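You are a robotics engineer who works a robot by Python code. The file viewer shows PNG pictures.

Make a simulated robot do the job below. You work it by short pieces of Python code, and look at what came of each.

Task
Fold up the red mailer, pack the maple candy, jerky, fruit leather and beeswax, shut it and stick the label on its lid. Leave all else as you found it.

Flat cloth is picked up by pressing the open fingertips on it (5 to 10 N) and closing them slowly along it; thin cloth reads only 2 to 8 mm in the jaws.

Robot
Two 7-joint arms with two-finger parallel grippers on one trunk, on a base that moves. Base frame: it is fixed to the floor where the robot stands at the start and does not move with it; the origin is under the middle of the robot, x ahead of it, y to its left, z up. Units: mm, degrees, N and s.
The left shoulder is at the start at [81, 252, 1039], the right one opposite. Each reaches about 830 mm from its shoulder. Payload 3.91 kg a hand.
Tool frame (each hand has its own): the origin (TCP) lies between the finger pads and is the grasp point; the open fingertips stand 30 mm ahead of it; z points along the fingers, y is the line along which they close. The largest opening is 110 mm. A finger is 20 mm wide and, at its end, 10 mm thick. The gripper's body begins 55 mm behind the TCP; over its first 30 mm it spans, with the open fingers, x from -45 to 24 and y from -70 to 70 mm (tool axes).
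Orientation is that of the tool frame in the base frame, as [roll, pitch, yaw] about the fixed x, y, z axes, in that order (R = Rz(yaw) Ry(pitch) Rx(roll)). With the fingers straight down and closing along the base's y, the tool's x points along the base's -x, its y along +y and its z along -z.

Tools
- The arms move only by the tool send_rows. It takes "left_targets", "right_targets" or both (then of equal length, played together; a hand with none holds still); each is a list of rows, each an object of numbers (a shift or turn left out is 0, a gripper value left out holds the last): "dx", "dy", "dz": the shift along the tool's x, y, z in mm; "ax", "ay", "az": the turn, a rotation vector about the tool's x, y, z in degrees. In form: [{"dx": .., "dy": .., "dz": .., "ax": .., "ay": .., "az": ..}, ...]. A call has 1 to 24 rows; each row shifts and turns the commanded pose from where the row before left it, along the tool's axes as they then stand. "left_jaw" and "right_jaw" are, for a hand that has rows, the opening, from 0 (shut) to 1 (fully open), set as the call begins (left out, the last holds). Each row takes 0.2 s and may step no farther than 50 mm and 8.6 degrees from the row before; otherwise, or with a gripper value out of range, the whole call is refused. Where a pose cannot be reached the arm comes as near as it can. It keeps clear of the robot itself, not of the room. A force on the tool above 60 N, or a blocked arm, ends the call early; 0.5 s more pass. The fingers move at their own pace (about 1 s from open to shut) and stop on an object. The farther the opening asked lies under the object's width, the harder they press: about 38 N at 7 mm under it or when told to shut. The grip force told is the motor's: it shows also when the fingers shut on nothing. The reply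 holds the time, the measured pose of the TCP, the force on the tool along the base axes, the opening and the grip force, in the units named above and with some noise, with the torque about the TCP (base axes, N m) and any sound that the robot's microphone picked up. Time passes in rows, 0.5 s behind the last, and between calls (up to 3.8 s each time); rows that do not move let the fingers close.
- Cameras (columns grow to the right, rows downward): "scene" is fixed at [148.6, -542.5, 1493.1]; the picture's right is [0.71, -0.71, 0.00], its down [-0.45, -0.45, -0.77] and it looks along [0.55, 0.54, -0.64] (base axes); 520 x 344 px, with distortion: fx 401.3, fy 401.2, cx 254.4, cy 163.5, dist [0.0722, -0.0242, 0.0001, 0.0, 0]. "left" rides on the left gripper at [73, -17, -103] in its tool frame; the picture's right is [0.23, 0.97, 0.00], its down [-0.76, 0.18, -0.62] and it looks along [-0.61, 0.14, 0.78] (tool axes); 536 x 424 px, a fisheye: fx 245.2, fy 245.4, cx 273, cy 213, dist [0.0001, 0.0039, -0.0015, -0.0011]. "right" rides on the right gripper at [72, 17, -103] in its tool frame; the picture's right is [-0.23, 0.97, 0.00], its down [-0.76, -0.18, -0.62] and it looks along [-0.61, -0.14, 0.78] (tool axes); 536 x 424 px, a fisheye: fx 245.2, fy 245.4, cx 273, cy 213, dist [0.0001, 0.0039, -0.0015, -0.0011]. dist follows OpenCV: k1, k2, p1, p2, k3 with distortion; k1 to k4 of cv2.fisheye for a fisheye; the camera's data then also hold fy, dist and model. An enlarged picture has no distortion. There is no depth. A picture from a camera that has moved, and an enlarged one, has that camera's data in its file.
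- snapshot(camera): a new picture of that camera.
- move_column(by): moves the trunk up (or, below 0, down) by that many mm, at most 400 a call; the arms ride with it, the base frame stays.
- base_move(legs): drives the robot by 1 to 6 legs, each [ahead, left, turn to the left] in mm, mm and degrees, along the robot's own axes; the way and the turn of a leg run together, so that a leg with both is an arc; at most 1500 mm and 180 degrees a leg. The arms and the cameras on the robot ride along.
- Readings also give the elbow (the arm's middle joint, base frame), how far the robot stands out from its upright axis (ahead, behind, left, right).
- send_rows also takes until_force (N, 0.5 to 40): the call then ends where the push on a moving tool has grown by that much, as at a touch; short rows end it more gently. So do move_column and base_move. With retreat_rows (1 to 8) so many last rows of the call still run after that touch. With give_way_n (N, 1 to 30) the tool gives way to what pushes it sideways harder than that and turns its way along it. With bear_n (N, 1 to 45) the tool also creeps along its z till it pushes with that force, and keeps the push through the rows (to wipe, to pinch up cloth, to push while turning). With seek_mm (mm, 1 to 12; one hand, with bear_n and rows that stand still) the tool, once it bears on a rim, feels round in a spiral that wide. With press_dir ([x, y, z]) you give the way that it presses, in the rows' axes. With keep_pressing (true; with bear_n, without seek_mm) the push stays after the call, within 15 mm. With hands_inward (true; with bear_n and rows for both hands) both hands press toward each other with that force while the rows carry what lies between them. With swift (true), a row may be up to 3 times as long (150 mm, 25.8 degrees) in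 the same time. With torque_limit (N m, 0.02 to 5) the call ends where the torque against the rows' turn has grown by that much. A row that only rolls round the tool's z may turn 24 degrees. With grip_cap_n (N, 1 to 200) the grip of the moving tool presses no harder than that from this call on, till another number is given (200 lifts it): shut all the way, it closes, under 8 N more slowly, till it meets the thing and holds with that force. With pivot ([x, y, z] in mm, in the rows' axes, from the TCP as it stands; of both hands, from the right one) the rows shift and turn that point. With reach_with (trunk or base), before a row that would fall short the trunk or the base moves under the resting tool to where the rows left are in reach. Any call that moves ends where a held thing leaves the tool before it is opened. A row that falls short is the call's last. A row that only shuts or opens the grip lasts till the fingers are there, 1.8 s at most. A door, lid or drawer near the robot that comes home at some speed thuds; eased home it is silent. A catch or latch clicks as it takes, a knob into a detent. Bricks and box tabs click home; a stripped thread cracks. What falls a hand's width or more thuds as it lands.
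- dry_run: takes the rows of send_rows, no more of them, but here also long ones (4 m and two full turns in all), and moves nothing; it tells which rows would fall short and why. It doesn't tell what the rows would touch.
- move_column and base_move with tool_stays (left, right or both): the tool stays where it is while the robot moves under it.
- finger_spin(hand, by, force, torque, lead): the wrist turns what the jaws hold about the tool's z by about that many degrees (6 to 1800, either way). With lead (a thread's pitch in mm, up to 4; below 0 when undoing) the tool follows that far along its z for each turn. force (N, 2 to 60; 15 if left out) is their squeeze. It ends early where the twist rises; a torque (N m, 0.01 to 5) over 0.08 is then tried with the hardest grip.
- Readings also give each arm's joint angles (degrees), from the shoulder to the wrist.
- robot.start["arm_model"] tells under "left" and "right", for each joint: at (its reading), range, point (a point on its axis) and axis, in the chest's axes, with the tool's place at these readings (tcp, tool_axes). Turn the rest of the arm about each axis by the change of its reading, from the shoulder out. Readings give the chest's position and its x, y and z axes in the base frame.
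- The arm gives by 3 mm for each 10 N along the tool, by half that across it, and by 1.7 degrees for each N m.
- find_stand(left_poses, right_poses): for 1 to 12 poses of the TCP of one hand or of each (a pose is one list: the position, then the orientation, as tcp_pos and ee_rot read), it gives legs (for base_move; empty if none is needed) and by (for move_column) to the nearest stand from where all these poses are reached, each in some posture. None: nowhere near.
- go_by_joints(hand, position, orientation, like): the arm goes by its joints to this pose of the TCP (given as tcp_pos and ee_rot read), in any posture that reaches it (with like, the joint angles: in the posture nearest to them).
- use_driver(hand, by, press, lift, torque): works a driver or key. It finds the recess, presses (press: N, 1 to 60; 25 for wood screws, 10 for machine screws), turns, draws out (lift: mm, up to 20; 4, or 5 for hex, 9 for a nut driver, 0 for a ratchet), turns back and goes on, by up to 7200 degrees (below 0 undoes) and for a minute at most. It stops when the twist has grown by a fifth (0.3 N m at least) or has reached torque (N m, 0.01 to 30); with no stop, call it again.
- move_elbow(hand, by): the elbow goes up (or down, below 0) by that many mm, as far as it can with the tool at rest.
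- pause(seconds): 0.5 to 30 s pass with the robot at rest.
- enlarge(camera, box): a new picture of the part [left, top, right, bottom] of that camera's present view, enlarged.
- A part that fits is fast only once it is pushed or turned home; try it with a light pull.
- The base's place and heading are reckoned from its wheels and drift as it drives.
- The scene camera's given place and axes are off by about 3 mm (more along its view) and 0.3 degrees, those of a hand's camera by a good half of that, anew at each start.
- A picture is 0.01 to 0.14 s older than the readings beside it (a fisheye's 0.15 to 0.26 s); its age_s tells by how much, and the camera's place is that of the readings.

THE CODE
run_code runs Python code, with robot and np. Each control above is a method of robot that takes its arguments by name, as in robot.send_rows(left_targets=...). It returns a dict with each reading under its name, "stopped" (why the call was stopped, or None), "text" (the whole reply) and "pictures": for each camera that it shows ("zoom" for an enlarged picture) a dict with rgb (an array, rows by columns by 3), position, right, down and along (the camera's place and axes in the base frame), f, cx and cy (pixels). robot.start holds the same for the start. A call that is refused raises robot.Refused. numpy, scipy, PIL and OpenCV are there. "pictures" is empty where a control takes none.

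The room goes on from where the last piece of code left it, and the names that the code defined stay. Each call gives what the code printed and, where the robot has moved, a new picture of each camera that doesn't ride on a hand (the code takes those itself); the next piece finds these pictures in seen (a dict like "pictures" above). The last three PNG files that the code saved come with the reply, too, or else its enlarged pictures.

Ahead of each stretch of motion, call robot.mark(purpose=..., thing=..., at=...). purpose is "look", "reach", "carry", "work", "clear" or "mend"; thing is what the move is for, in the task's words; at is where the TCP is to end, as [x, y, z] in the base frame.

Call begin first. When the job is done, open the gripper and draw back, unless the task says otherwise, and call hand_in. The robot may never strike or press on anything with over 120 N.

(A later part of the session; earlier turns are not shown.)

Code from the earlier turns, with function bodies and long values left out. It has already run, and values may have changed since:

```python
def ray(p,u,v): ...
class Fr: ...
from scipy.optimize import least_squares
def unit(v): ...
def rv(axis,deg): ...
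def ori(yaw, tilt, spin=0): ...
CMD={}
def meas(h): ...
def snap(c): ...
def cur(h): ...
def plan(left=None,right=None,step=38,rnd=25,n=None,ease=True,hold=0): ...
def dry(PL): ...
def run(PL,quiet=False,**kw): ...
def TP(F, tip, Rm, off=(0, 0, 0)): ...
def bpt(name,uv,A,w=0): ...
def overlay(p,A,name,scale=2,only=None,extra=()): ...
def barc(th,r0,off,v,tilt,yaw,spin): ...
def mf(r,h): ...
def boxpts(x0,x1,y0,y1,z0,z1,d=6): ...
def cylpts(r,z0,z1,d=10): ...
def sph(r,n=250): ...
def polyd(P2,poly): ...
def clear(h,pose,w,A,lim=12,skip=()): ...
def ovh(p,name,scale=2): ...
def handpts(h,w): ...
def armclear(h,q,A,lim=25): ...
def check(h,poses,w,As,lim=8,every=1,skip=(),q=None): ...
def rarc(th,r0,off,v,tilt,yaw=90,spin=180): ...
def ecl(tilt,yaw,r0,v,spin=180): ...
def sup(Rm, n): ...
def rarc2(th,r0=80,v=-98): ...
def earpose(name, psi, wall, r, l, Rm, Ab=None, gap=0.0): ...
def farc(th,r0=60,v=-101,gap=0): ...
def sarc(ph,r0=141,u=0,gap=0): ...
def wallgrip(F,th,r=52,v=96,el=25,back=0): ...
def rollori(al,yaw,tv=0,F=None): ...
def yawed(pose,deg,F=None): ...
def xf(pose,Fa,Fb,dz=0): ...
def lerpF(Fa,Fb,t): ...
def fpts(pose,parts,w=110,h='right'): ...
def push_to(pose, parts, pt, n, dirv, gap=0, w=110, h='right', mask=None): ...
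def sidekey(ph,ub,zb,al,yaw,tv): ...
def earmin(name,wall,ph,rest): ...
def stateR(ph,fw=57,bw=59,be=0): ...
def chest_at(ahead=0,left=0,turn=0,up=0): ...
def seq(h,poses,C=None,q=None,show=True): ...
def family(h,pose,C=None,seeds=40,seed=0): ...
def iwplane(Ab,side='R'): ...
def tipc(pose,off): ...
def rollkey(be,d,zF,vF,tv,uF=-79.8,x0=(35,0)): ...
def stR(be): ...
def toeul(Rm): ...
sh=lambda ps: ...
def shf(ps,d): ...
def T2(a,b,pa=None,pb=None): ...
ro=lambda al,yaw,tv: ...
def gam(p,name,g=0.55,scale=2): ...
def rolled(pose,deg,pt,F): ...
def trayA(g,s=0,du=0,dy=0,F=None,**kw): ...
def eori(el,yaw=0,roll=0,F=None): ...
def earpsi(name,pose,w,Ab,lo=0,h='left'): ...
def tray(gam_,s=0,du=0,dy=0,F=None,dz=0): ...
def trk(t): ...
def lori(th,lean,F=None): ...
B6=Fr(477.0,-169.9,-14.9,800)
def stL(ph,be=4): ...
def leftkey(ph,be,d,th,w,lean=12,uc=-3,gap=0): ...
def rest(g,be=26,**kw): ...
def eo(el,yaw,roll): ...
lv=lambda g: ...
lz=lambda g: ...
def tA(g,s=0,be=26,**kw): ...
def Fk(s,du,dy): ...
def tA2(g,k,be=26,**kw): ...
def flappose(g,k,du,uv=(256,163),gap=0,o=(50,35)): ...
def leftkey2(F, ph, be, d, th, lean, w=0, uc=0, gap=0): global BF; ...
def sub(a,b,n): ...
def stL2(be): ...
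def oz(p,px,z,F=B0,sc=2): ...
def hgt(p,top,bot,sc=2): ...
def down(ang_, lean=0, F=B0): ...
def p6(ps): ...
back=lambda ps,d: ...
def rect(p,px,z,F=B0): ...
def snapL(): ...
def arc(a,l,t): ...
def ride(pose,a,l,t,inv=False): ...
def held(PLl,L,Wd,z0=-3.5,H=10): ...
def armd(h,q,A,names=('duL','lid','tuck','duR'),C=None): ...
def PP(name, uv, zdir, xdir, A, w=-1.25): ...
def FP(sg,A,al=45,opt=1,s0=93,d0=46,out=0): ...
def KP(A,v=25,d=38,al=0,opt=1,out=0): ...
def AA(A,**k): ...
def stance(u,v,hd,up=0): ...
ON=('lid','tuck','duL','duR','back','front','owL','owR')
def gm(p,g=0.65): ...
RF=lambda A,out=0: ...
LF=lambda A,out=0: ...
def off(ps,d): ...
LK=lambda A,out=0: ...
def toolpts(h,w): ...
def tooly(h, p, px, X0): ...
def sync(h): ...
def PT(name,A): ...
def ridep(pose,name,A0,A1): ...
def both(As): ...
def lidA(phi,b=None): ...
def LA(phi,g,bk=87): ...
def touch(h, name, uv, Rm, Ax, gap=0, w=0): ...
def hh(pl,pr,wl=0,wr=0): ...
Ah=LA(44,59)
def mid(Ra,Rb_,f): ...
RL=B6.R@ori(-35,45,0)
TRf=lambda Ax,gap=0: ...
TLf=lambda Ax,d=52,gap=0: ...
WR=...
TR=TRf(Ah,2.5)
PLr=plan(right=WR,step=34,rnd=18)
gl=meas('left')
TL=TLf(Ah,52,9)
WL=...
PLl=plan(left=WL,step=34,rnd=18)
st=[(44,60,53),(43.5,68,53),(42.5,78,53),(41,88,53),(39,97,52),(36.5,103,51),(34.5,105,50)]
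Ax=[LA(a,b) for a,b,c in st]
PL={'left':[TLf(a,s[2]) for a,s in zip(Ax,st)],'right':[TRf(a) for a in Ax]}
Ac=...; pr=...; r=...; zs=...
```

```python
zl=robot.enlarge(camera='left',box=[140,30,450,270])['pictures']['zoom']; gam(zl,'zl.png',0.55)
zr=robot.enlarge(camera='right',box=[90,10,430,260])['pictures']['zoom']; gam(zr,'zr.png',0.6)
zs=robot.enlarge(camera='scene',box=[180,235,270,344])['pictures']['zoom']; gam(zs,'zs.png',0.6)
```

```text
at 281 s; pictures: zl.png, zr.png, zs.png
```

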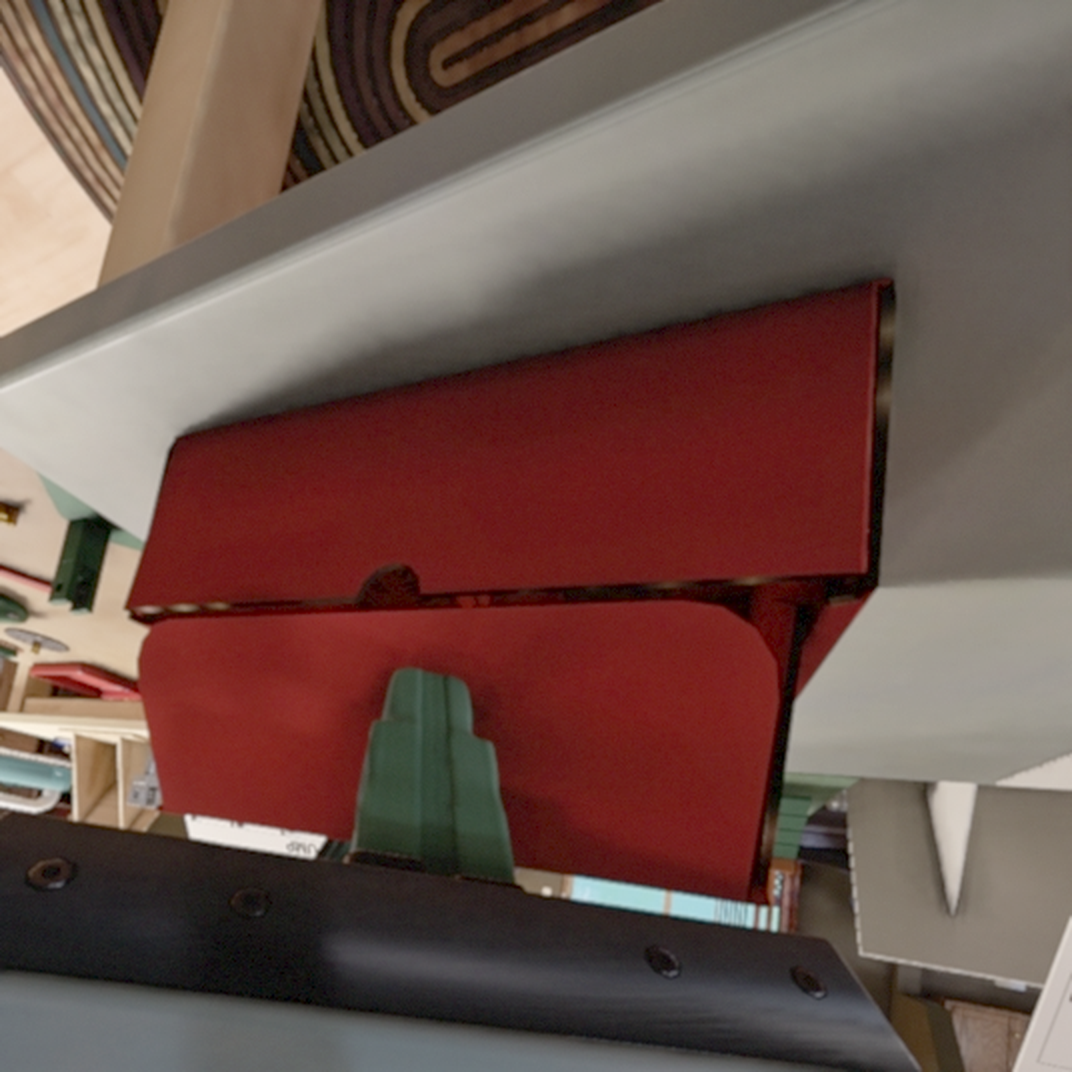

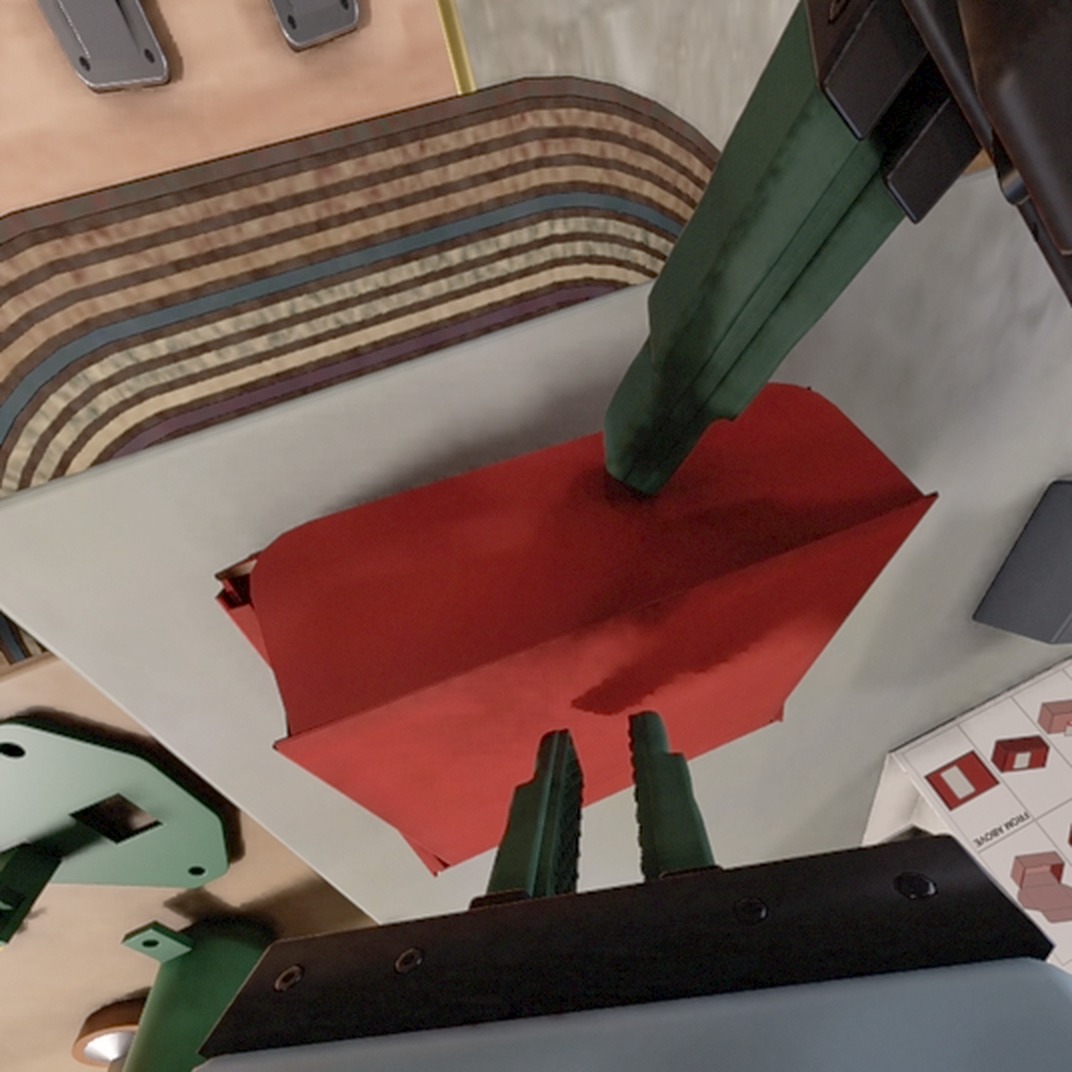

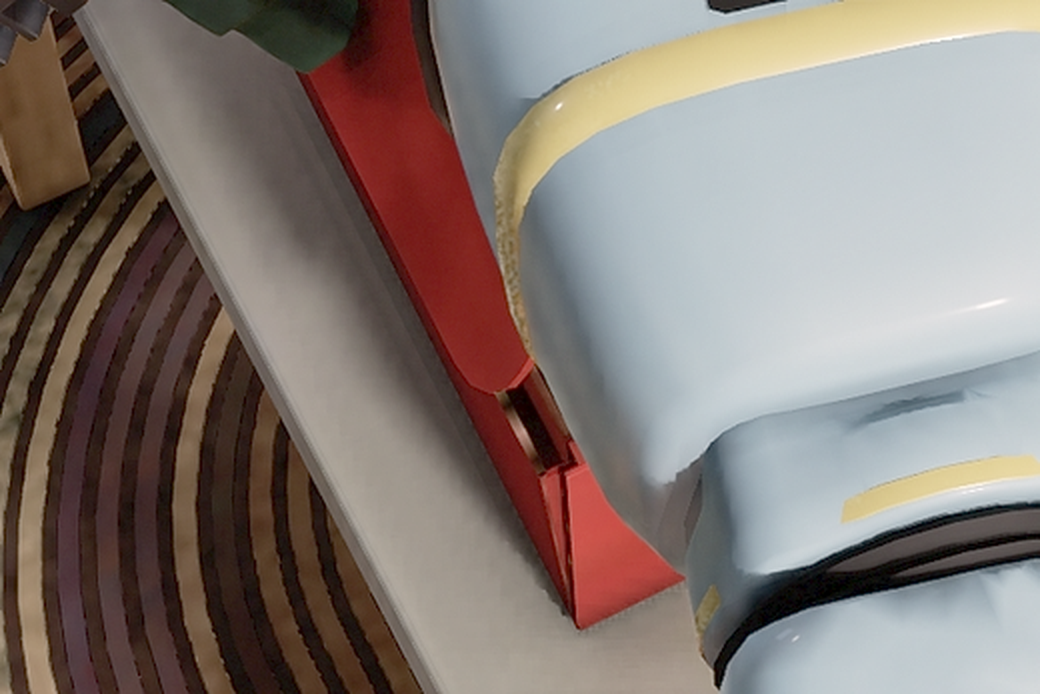

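```python
def fit2(A,keys,obs,sc=2,prior=0.02):
    x0=np.array([A.get(k,0) for k in keys],float)
    def f(x):
        B=dict(A); B.update(zip(keys,x)); out=[]
        for p,n,uv,px,w in obs:
            X=bpt(n,uv,B,w); d=ray(p,px[0]/sc-.5,px[1]/sc-.5); out+=list(np.cross(X-p['position'],d))
        return np.concatenate([out,prior*(x-x0)])
    s=least_squares(f,x0); B=dict(A); B.update(zip(keys,s.x))
    print({k:round(float(B[k]),1) for k in keys},'B6',B6.l([B['x'],B['y'],800])[:2].round(1),'phi %.1f'%(180-B['back']-B['lid']),'res',np.linalg.norm(s.fun[:3*len(obs)].reshape(-1,3),axis=1).round(1)); return B
oR=[(zr,'lid',(304,-107.5),(276,744),-2.5),(zr,'lid',(304,107.5),(937,495),-2.5),(zr,'back',(155,-115.5),(436,875),-2.5),(zr,'back',(155,115.5),(782,719),-2.5),(zr,'front',(-155,-115.5),(215,575),-2.5),(zr,'tuck',(378,-80),(303,523),-2.5),(zr,'tuck',(378,80),(778,383),-2.5)]
oL=[(zl,'front',(-77,-115.5),(177,438),-2.5),(zl,'front',(-77,115.5),(880,281),-2.5),(zl,'front',(-155,-115.5),(127,607),-2.5),(zl,'front',(-155,115.5),(866,572),-2.5),(zl,'tuck',(378,80),(690,601),-2.5),(zl,'tuck',(304,103),(750,897),-2.5),(zl,'tuck',(304,-103),(163,810),-2.5)]
oS=[(zs,'front',(-77,-115.5),(577,625),-2.5),(zs,'front',(-155,-115.5),(539,474),-2.5),(zs,'tuck',(378,-80),(453,362),-2.5)]
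K=['x','y','yaw','lid','tuck','front']
AR=fit2(Ac,K,oR); AL=fit2(Ac,K,oL); An=fit2(Ac,K+['back'],oR+oL); As_=fit2(Ac,K+['back'],oR+oL+oS)
for B in (AR,AL,An):
    F=Fr(B['x'],B['y'],B['yaw'],800)
    print('tuck tip in/out',F.l(bpt('tuck',(378,0),B,0)).round(1),F.l(bpt('tuck',(378,0),B,-2.5)).round(1),'wall top in/out',F.l(bpt('front',(-155,0),B,0)).round(1),F.l(bpt('front',(-155,0),B,-2.5)).round(1))
    print('  gaps',clear('left',meas('left'),0,B,lim=30),clear('right',meas('right'),18,B,lim=30))
```

```text
{'x': 486.0, 'y': -167.2, 'yaw': -18.0, 'lid': 62.9, 'tuck': 94.2, 'front': 94.0} B6 [8.  4.9] phi 30.1 res [2.4 5.1 3.  2.  0.8 3.4 7.8]
{'x': 494.7, 'y': -171.9, 'yaw': -17.8, 'lid': 64.8, 'tuck': 95.0, 'front': 87.4} B6 [17.6  2.6] phi 28.2 res [2.2 0.8 1.4 1.1 1.5 0.7 3.2]
{'x': 496.4, 'y': -171.1, 'yaw': -17.7, 'lid': 56.6, 'tuck': 92.9, 'front': 85.9, 'back': 94.1} B6 [19.1  3.8] phi 29.4 res [2.5 3.3 2.4 2.7 0.4 2.8 9.5 1.9 1.7 0.8 1.6 1.  3.5 1.8]
{'x': 495.4, 'y': -170.9, 'yaw': -17.9, 'lid': 57.5, 'tuck': 91.7, 'front': 85.9, 'back': 93.3} B6 [18.   3.7] phi 29.3 res [2.2 3.4 2.  3.3 1.  3.8 9.3 2.3 1.8 1.7 1.8 0.9 3.5 1.9 2.5 2.7 2.6]
tuck tip in/out [-80.1  -0.   88.6] [-82.4  -0.   89.7] wall top in/out [-71.6   0.   80.3] [-74.1   0.   80.5]
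  gaps ['tip+-front 26', 'tip+-tuck 0', 'fin+-tuck 16', 'tip--front 28', 'tip--tuck 4', 'fin--tuck 23'] ['tip+-lid 13', 'tip+-tuck 27', 'fin+-lid 29', 'tip--lid 5', 'tip--tuck 27', 'fin--lid 19', 'fin--tuck 27']
tuck tip in/out [-79.4   0.   82.7] [-81.7   0.   83.7] wall top in/out [-80.5  -0.   80.4] [-83.   -0.   80.3]
  gaps ['tip+-front 27', 'tip+-tuck 10', 'fin+-tuck 26', 'tip--front 28', 'tip--tuck 15'] ['tip+-lid 13', 'tip+-tuck 21', 'fin+-lid 29', 'tip--lid 4', 'tip--tuck 20', 'fin--lid 19', 'fin--tuck 23']
tuck tip in/out [-91.4   0.   87.1] [-93.6  -0.   88.3] wall top in/out [-82.6   0.   80.3] [-85.1  -0.   80.1]
  gaps ['tip+-front 27', 'tip+-tuck 1', 'fin+-tuck 17', 'tip--front 28', 'tip--tuck 5', 'fin--tuck 24'] ['tip+-lid 14', 'tip+-tuck 27', 'tip--lid 6', 'tip--tuck 27', 'fin--lid 20', 'fin--tuck 27']
at 281 s; pictures: none, as the robot has not moved
```

```python
def R2(p,px): return ray(p,px[0]/2-.5,px[1]/2-.5)
def line2(pa,a1,a2,pb,b1,b2,F=B6,vs=(-100,0,100)):
    na=unit(np.cross(R2(pa,a1),R2(pa,a2))); nb=unit(np.cross(R2(pb,b1),R2(pb,b2))); out=[]
    for v in vs:
        M=np.array([na,nb,F.R[:,1]]); out.append(F.l(np.linalg.solve(M,[na@pa['position'],nb@pb['position'],F.R[:,1]@F.w([0,v,0])])).round(1).tolist())
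    return out
def tri2(*o,F=B6):
    M=np.zeros((3,3)); b=np.zeros(3)
    for p,px in o:
        d=R2(p,px); Q=np.eye(3)-np.outer(d,d); M+=Q; b+=Q@p['position']
    X=np.linalg.solve(M,b); return F.l(X).round(1),[round(float(np.linalg.norm(np.cross(X-p['position'],R2(p,px)))),1) for p,px in o]
print('tuck tip',line2(zl,(170,620),(690,601),zr,(310,521),(604,432)))
print('crease',line2(zl,(163,810),(750,897),zr,(290,736),(922,494)))
print('wall top R',tri2((zl,(127,607)),(zr,(215,575))),tri2((zl,(127,607)),(zs,(539,474))),tri2((zr,(215,575)),(zs,(539,474))))
print('wall top L z=80.5',oz(zl,(866,572),880.5,B6),'bottoms',oz(zl,(177,438),800,B6),oz(zl,(880,281),800,B6),oz(zs,(577,625),800,B6))
print('back top z=81',oz(zr,(436,875),881,B6),oz(zr,(782,719),881,B6))
print('left tip',tri2((zl,(430,672)),(zr,(630,478))),tipc(meas('left'),[0,0,0]).round(1), 'cams',B6.l(zl['position']).round(0),B6.l(zr['position']).round(0))
z2=robot.enlarge(camera='left',box=[145,115,215,175])['pictures']['zoom']; gam(z2,'z2.png',0.5,1.5)
z3=robot.enlarge(camera='left',box=[370,105,445,175])['pictures']['zoom']; gam(z3,'z3.png',0.5,1.5)
z4=robot.enlarge(camera='right',box=[95,70,160,135])['pictures']['zoom']; gam(z4,'z4.png',0.5,1.5)
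```

```text
tuck tip [[-78.5, -100.0, 89.5], [-73.4, 0.0, 89.0], [-68.4, 100.0, 88.5]]
crease [[-45.3, -100.0, 153.4], [-40.6, -0.0, 152.4], [-36.0, 100.0, 151.4]]
wall top R (array([ -71.6, -107.2,   79.7]), [0.5, 0.5]) (array([ -74. , -105.3,   79.8]), [1.7, 1.7]) (array([ -74. , -106.9,   80.6]), [1.9, 1.9])
wall top L z=80.5 [-61.9 121.5  80.5] bottoms [ -62.8 -114.     0. ] [-53.  121.8   0. ] [ -68.7 -108.5    0. ]
back top z=81 [  86.9 -117.5   81. ] [ 97.  117.5  81. ]
left tip (array([-62. ,  25.6, 104.5]), [3.2, 3.2]) [-69.3  25.  113.6] cams [-197.   95.  154.] [-93. -47. 274.]
at 281 s; pictures: z2.png, z3.png, z4.png
```

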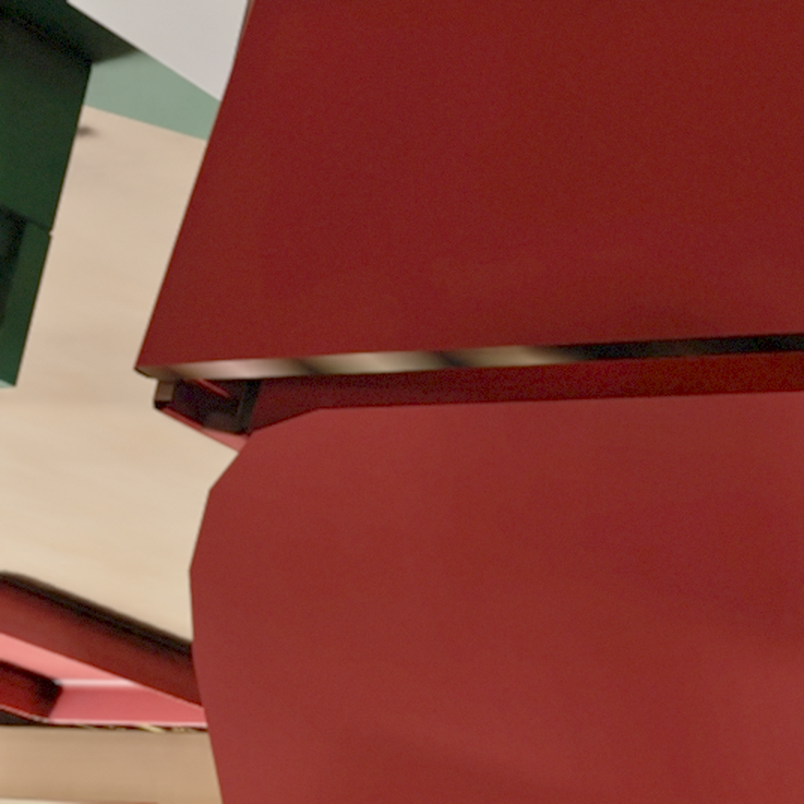

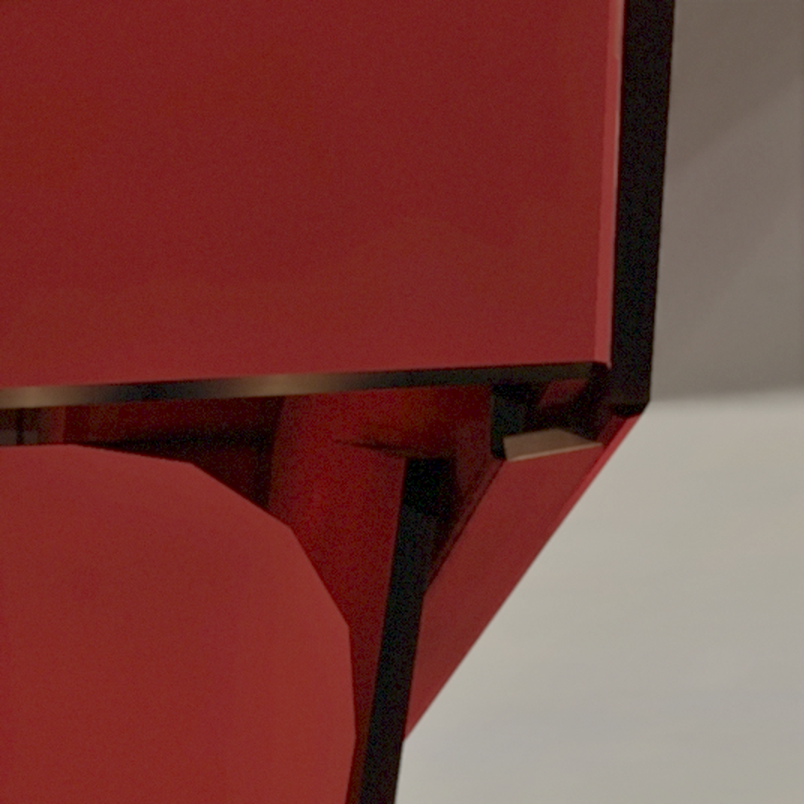

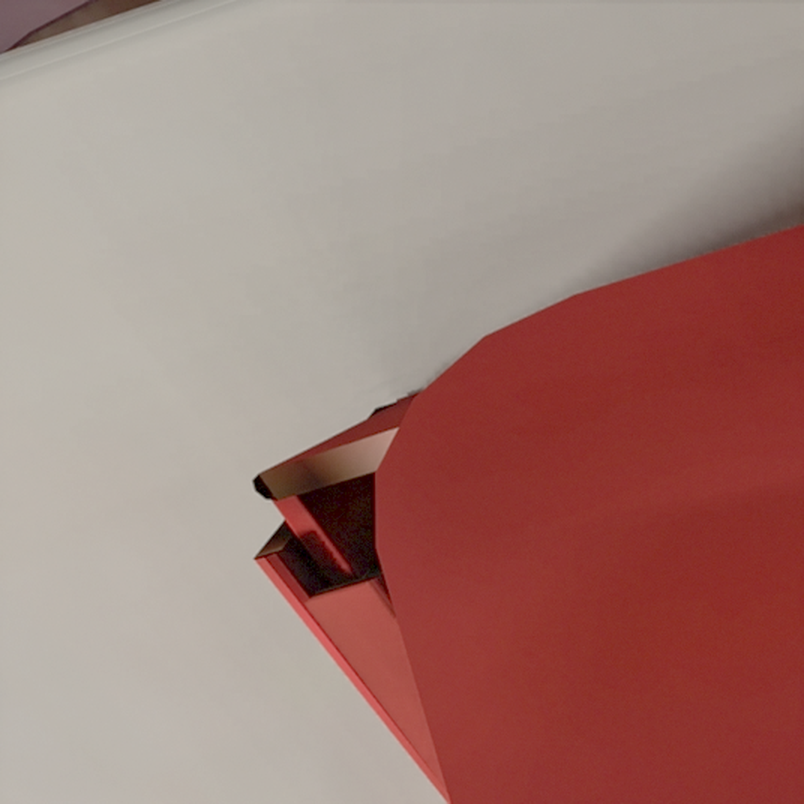

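```python
c=B6.w([17.8,3.7,0]); A=AA(Ac,x=c[0],y=c[1],yaw=-17.6,back=93.5,lid=180-93.5-28.7,tuck=92.5,front=86)
B7=Fr(A['x'],A['y'],A['yaw'],800)
print('back top outer',B6.l(bpt('back',(155,0),A,-2.5)).round(1),'crease',B6.l(bpt('lid',(304,0),A,-2.5)).round(1),'tip',B6.l(bpt('tuck',(375,0),A,-2.5)).round(1),'front top',B6.l(bpt('front',(-155,0),A,-2.5)).round(1))
CMD['right']=None; gr=meas('right')
RS=B7.R@rv([1,0,0],18)@ori(0,0,0)
SP=TP(B7,[88,10,58],RS)
X=B7.l(np.vstack([handpts('right',18)[k] for k in('tip+','tip-','fin+','fin-')])@SP[1].T+SP[0]); m=X[:,2]<84
wall=lambda z:79.5-(z-2.5)*np.tan(np.radians(3.5))
print('gap',(X[m,0]-wall(X[m,2])).min(),X[:,2].min())
WR=[TP(B7,[60,-5,132],mid(gr[1],RS,.6)),TP(B7,[100,10,98],RS),TP(B7,[97,10,62],RS),SP]
PLr=plan(right=WR,step=30,rnd=14); print(len(PLr['right']))
check('right',PLr['right'],18,A,lim=14); r=dry(PLr)
```

```text
back top outer [92.5  0.2 80.5] crease [-39.4   6.4 154.1] tip [-74.1   8.   89.3] front top [-67.    7.7  80.1]
gap 1.5354199264589425 52.12867710687601
8
r 0 [ 12. -16. 151.] q [108, 29, -81, 100, 85, -74, 73]  tip--lid 11
r 1 [ 37. -12. 144.] q [108, 26, -81, 92, 86, -75, 68]  
r 2 [ 62.  -7. 137.] q [108, 22, -81, 83, 88, -75, 63]  
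r 3 [ 85.  -2. 126.] q [108, 18, -82, 74, 90, -76, 57]  
r 4 [105.   5. 109.] q [107, 13, -82, 64, 91, -77, 52]  
r 5 [117.   9.  89.] q [105, 9, -82, 56, 90, -77, 47]  
r 6 [113.   9.  64.] q [103, 9, -82, 56, 89, -75, 47]  tip+-back 10; tip+-lid 12; fin+-back 12; fin+-lid 12; tip--back 9; tip--lid 12; fin--back 9; fin--lid 11
r 7 [106.  10.  58.] q [102, 10, -82, 58, 88, -74, 49]  tip+-back 2; tip+-lid 5; fin+-back 3; fin+-lid 4; tip--back 2; tip--lid 7; fin--back 2; fin--lid 4
dry 8 rows: every row is in reach
at 281 s; pictures: scene
```

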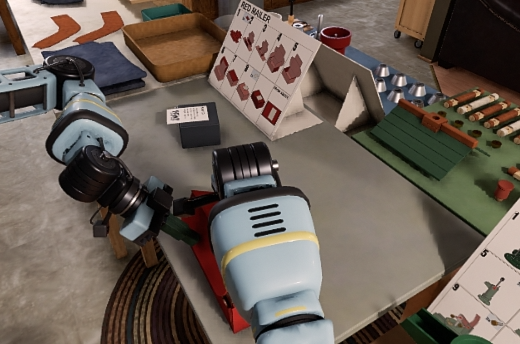

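```python
robot.mark(purpose='mend',thing='red mailer back wall',at=SP[0].tolist())
r=run({'right':PLr['right']+[SP]}); 
pr=snap('right'); overlay(gm(pr),A,'r.png',only=ON)
zl=robot.enlarge(camera='left',box=[140,30,450,270])['pictures']['zoom']; gam(zl,'zl.png',0.55)
zs=robot.enlarge(camera='scene',box=[150,160,330,344])['pictures']['zoom']; overlay(gm(zs),A,'zs.png',only=ON)
```

```text
t=283.1 stop=None
 l tcp [ 402.1 -112.4  934. ] tip(box) [-69.6  24.1 112.9] F [-2.4 -0.1  1.1] w 0.0 g 18 err [-1.7 -1.1  0.2] 0.4 q [100, 32, -95, 133, 30, -74, 74]
 r tcp [ 579.2 -196.4  886.1] tip(box) [106.   10.   57.6] F [-0.3 -0.7  0.2] w 18.2 g 0 err [-0.1  0.4 -0.4] 0.1 q [102, 10, -82, 58, 88, -74, 48]
  | right joints allow a turn about the tool's z of: [120.0, -220.0]
at 283 s; pictures: scene, r.png, zl.png, zs.png
```

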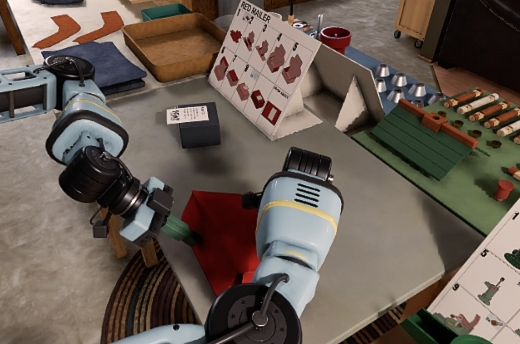

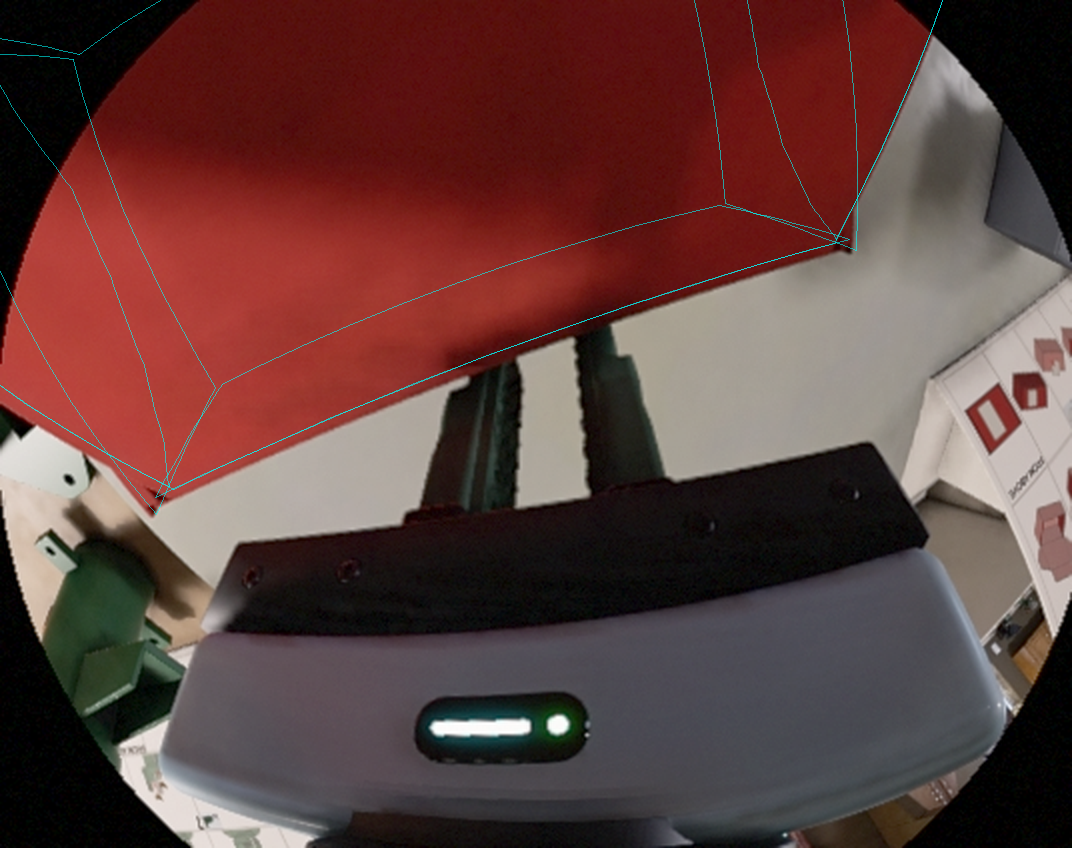

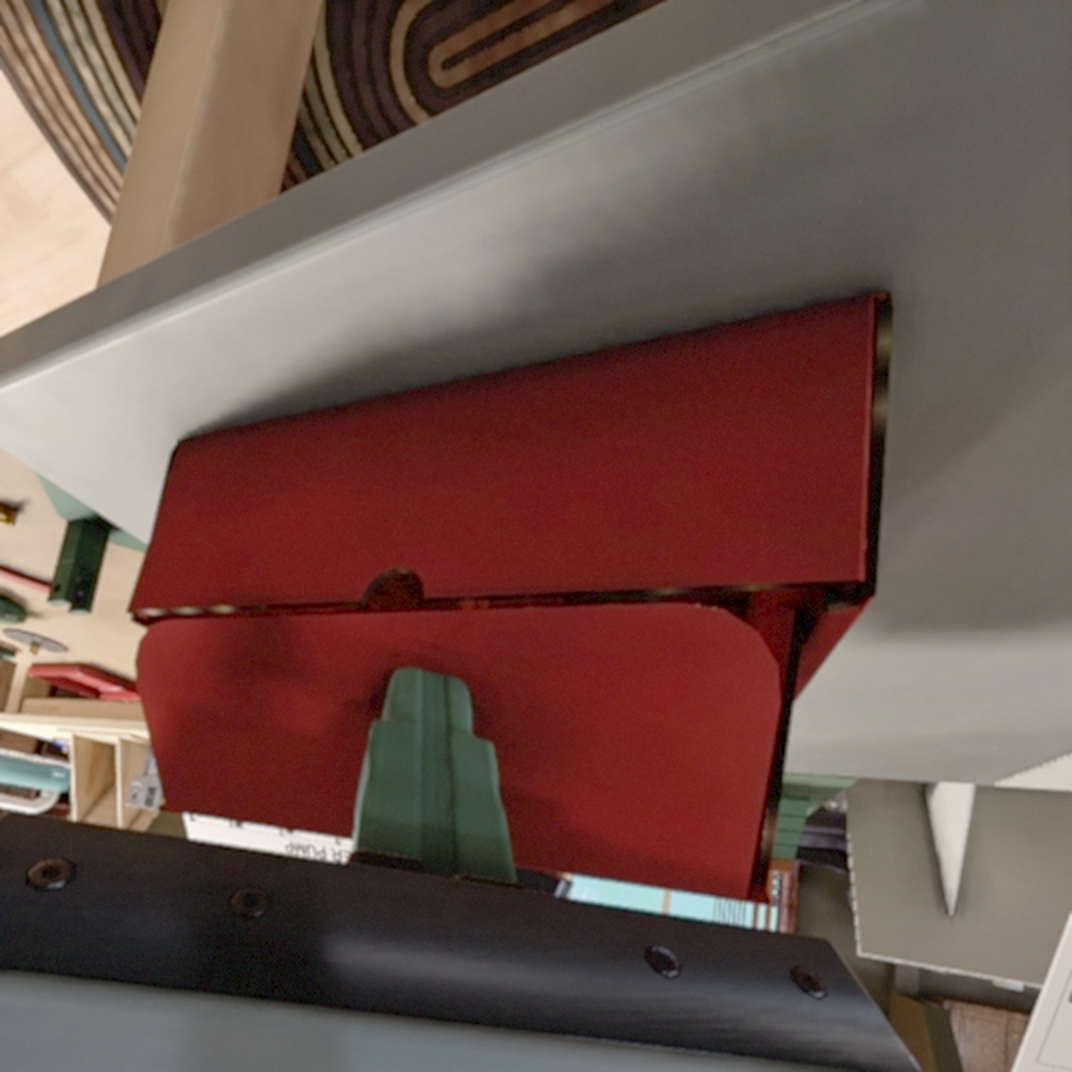

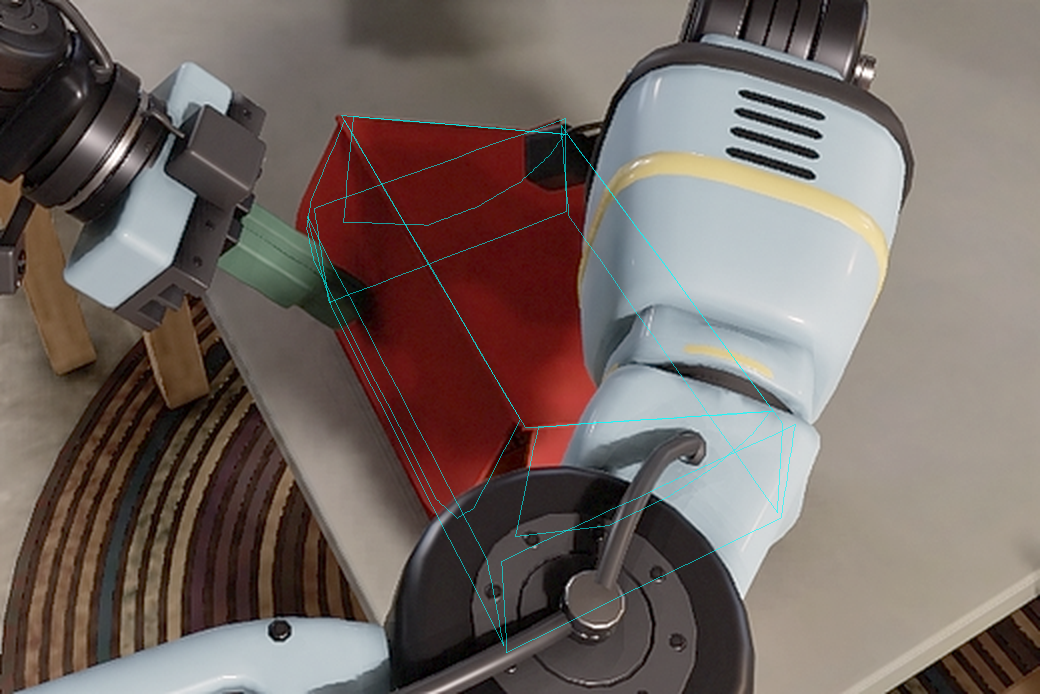

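```python
def off7(ps,d): return (ps[0]+B7.R@np.array(d,float),ps[1])
L0=cur('left')
robot.mark(purpose='work',thing='red mailer tuck flap',at=off7(L0,[13,0,4.5])[0].tolist())
r=run({'left':[off7(L0,d) for d in ([3,0,2.5],[7,0,4],[11,0,4.5],[13,0,4.5],[13,0,4.5])]})
zl=robot.enlarge(camera='left',box=[140,30,450,270])['pictures']['zoom']; gam(zl,'zl.png',0.55)
z3=robot.enlarge(camera='left',box=[370,95,455,180])['pictures']['zoom']; gam(z3,'z3.png',0.5,1.5)
zs=robot.enlarge(camera='scene',box=[165,175,265,310])['pictures']['zoom']; gam(zs,'zs.png',0.55)
```

```text
t=284.5 stop=None
 l tcp [ 414.6 -115.   939.2] tip(box) [-56.9  24.8 118.1] F [-3.1 -1.3  1.6] w 0.0 g 18 err [-1.6  0.2  0.9] 0.3 q [101, 33, -94, 132, 31, -72, 72]
 r tcp [ 579.7 -196.6  886.6] tip(box) [106.6  10.   58.1] F [ 3.1 -0.7  0.7] w 18.2 g 0 err [0.4 0.2 0.1] 0.2 q [102, 10, -82, 58, 88, -74, 48]
  | left joints allow a turn about the tool's z of: [310.0, -170.0]
at 284 s; pictures: scene, zl.png, z3.png, zs.png
```

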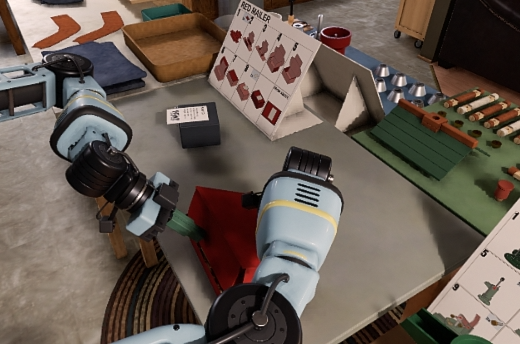

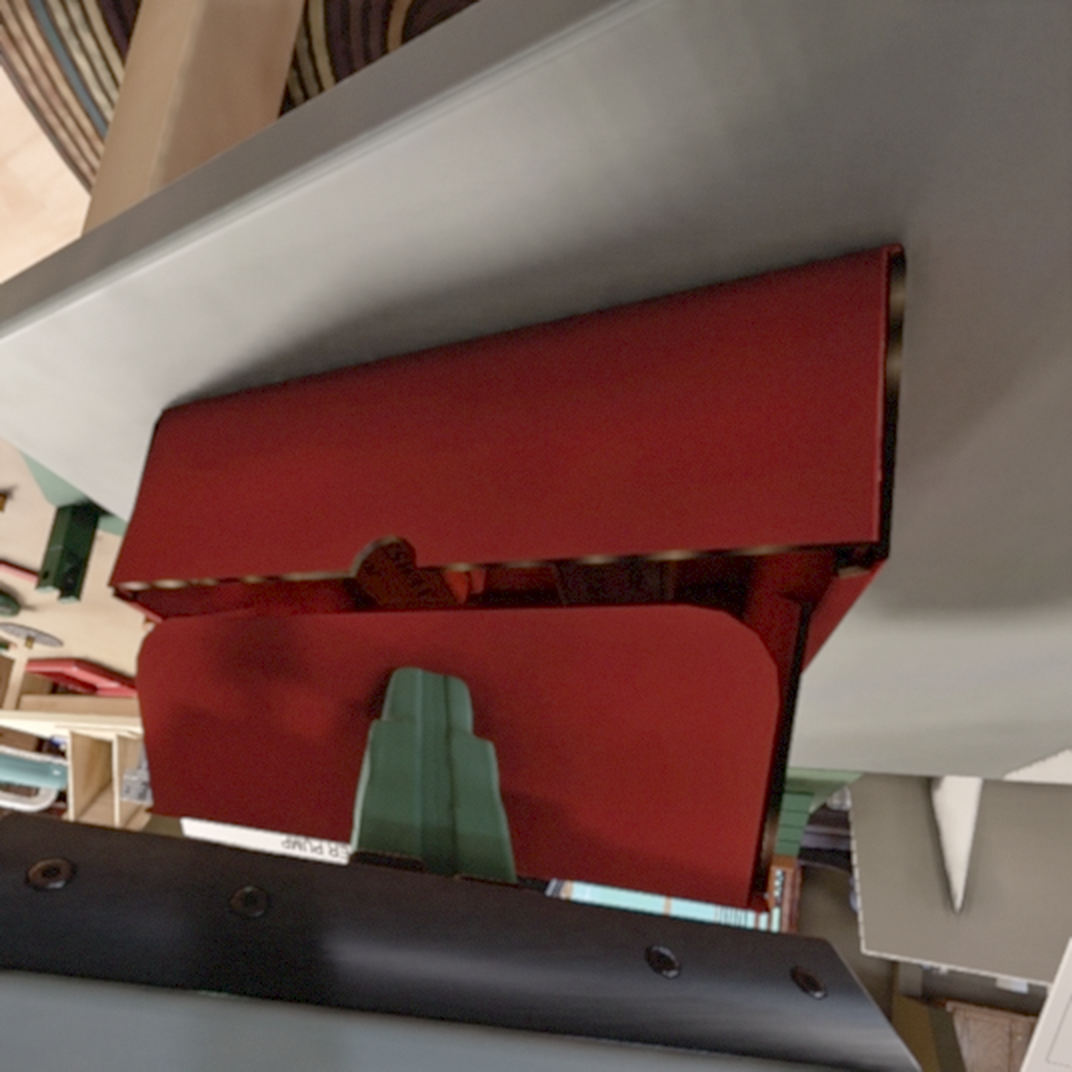

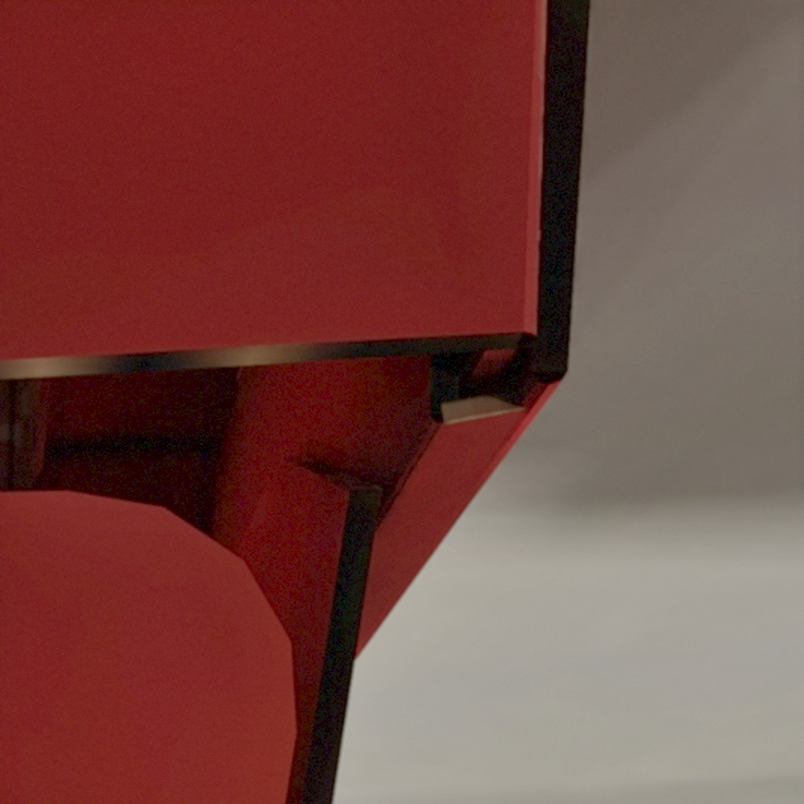

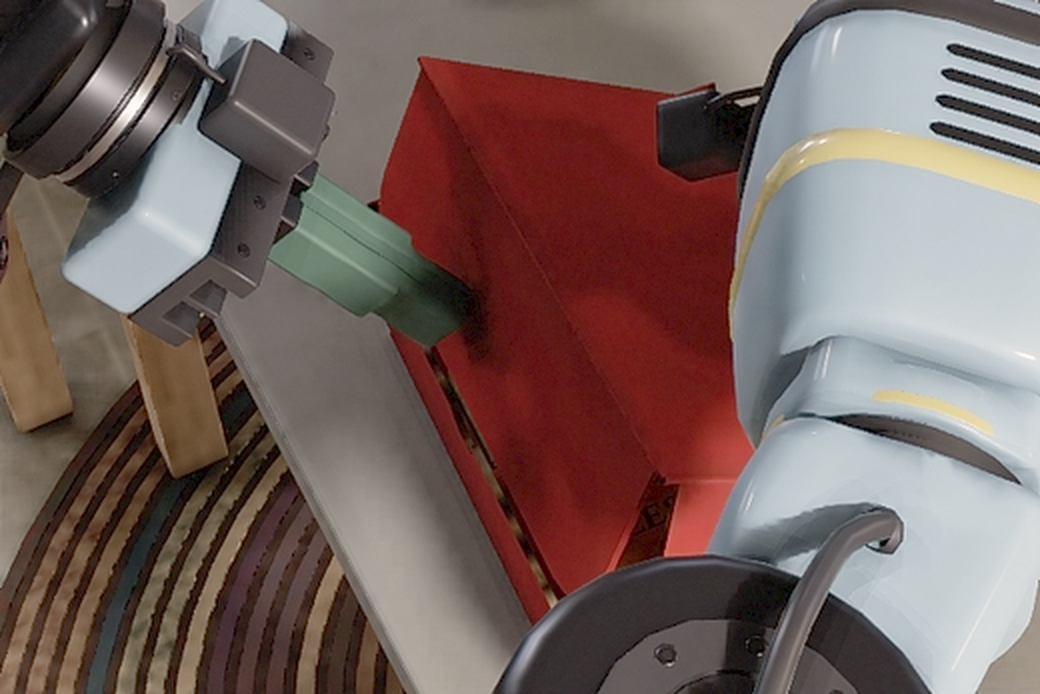

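```python
print('tuck tip',line2(zl,(170,619),(680,603),zs,(440,350),(560,592),B7))
print('crease',line2(zl,(153,812),(750,906),zs,(425,68),(660,472),B7))
print('wall top outer',line2(zl,(110,582),(878,541),zs,(428,353),(553,606),B7))
print('wall top outer z=80',oz(zl,(110,582),880,B7),oz(zl,(878,541),880,B7),oz(zs,(428,353),880,B7),oz(zs,(553,606),880,B7))
print('finger',B7.l(meas('left')[0]+30*meas('left')[1][:,2]).round(1))
```

```text
tuck tip [[-85.1, -100.0, 95.0], [-82.9, -0.0, 94.1], [-80.6, 100.0, 93.1]]
crease [[-54.4, -100.0, 158.8], [-53.2, -0.0, 158.3], [-52.0, 100.0, 157.7]]
wall top outer [[-86.2, -100.0, 80.8], [-84.6, -0.0, 81.6], [-83.0, 100.0, 82.3]]
wall top outer z=80 [ -85.1 -110.1   80. ] [-78.9 115.1  80. ] [-83.6  38.5  80. ] [-85.7 -81.4  80. ]
finger [-75.6  17.6 118.1]
at 284 s; pictures: none, as the robot has not moved
```

```python
r=run({'left':[off7(L0,d) for d in ([17,0,4],[19.5,0,3.5])]})
zl=robot.enlarge(camera='left',box=[140,30,450,270])['pictures']['zoom']; gam(zl,'zl.png',0.55)
zs=robot.enlarge(camera='scene',box=[165,175,265,310])['pictures']['zoom']; gam(zs,'zs.png',0.55)
```

```text
t=285.3 stop=None
 l tcp [ 420.9 -117.2  937.7] tip(box) [-50.3  24.3 116.6] F [-4.7  0.7  2.1] w 0.0 g 18 err [-1.5 -0.   0.4] 0.3 q [101, 32, -93, 130, 32, -71, 71]
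 r tcp [ 579.7 -196.6  886.6] tip(box) [106.6   9.9  58.1] F [3.1 0.2 0.5] w 18.2 g 0 err [0.4 0.2 0.1] 0.1 q [102, 10, -82, 58, 88, -74, 48]
  | left joints allow a turn about the tool's z of: [310.0, -180.0]
at 285 s; pictures: scene, zl.png, zs.png
```

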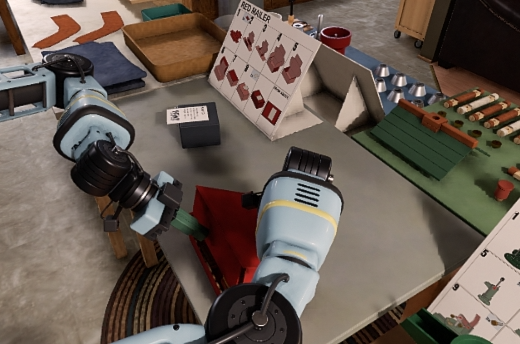

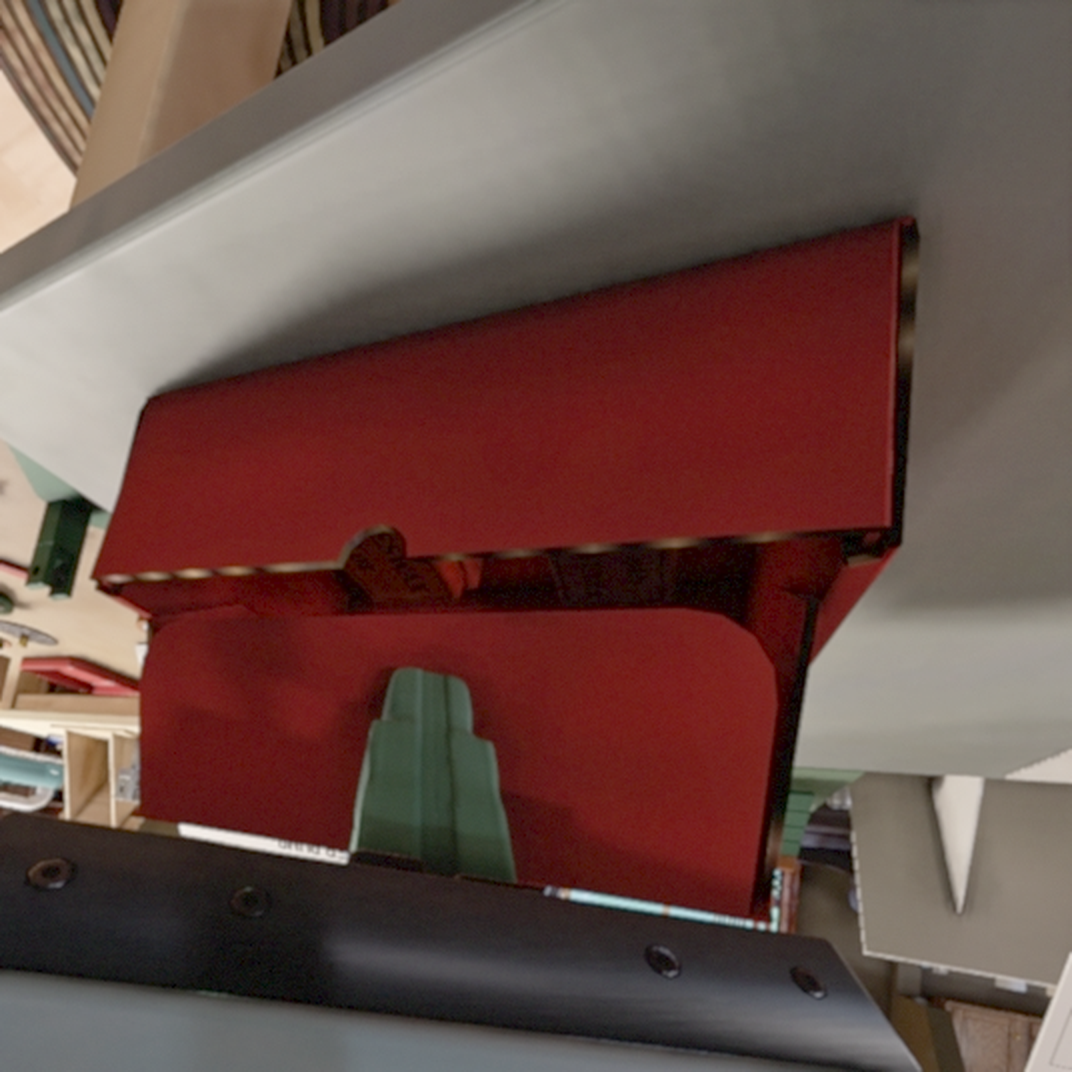

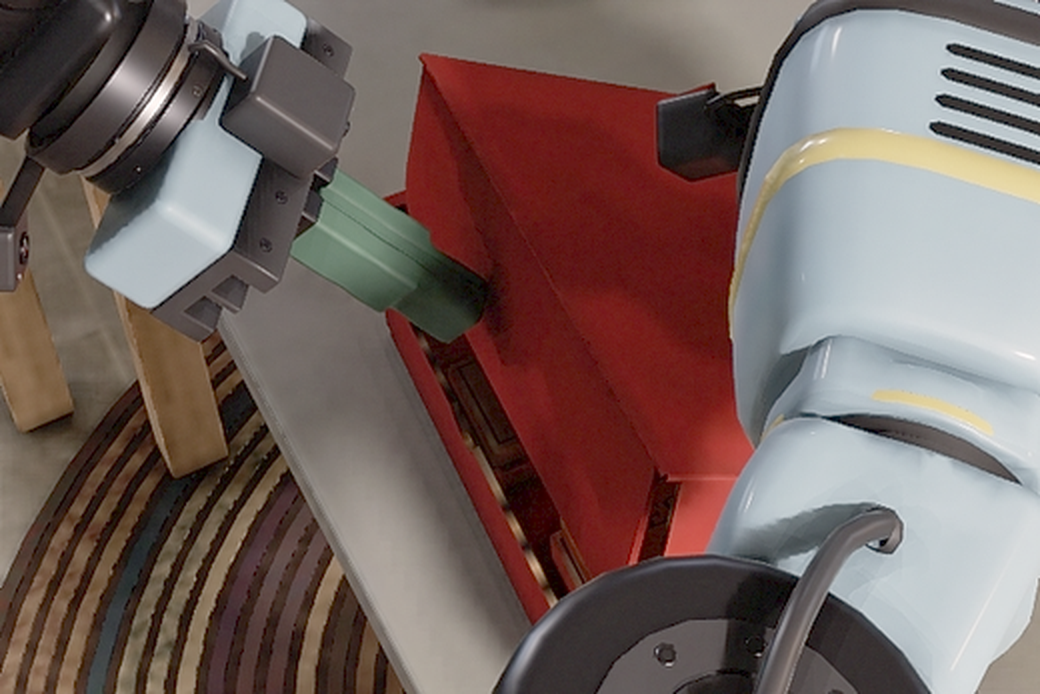

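```python
r=run({'left':[off7(L0,d) for d in ([18,0,-2.5],[16.3,0,-9],[15,0,-15],[14.3,0,-19.5])]},until_force=9)
zl=robot.enlarge(camera='left',box=[140,30,450,270])['pictures']['zoom']; gam(zl,'zl.png',0.55)
zs=robot.enlarge(camera='scene',box=[165,175,265,310])['pictures']['zoom']; gam(zs,'zs.png',0.55)
```

```text
t=286.8 stop=None
 l tcp [ 415.5 -115.9  913.5] tip(box) [-55.8  24.1  92.5] F [-3.1  1.1  2.6] w 0.0 g 18 err [-1.9 -0.3 -0.8] 0.5 q [98, 32, -95, 130, 27, -70, 72]
 r tcp [ 579.7 -196.6  886.6] tip(box) [106.6   9.9  58.1] F [ 2.6 -0.3  1.4] w 18.2 g 0 err [0.4 0.2 0.1] 0.1 q [102, 10, -82, 58, 88, -74, 48]
  | left joints allow a turn about the tool's z of: [310.0, -180.0]
at 287 s; pictures: scene, zl.png, zs.png
```

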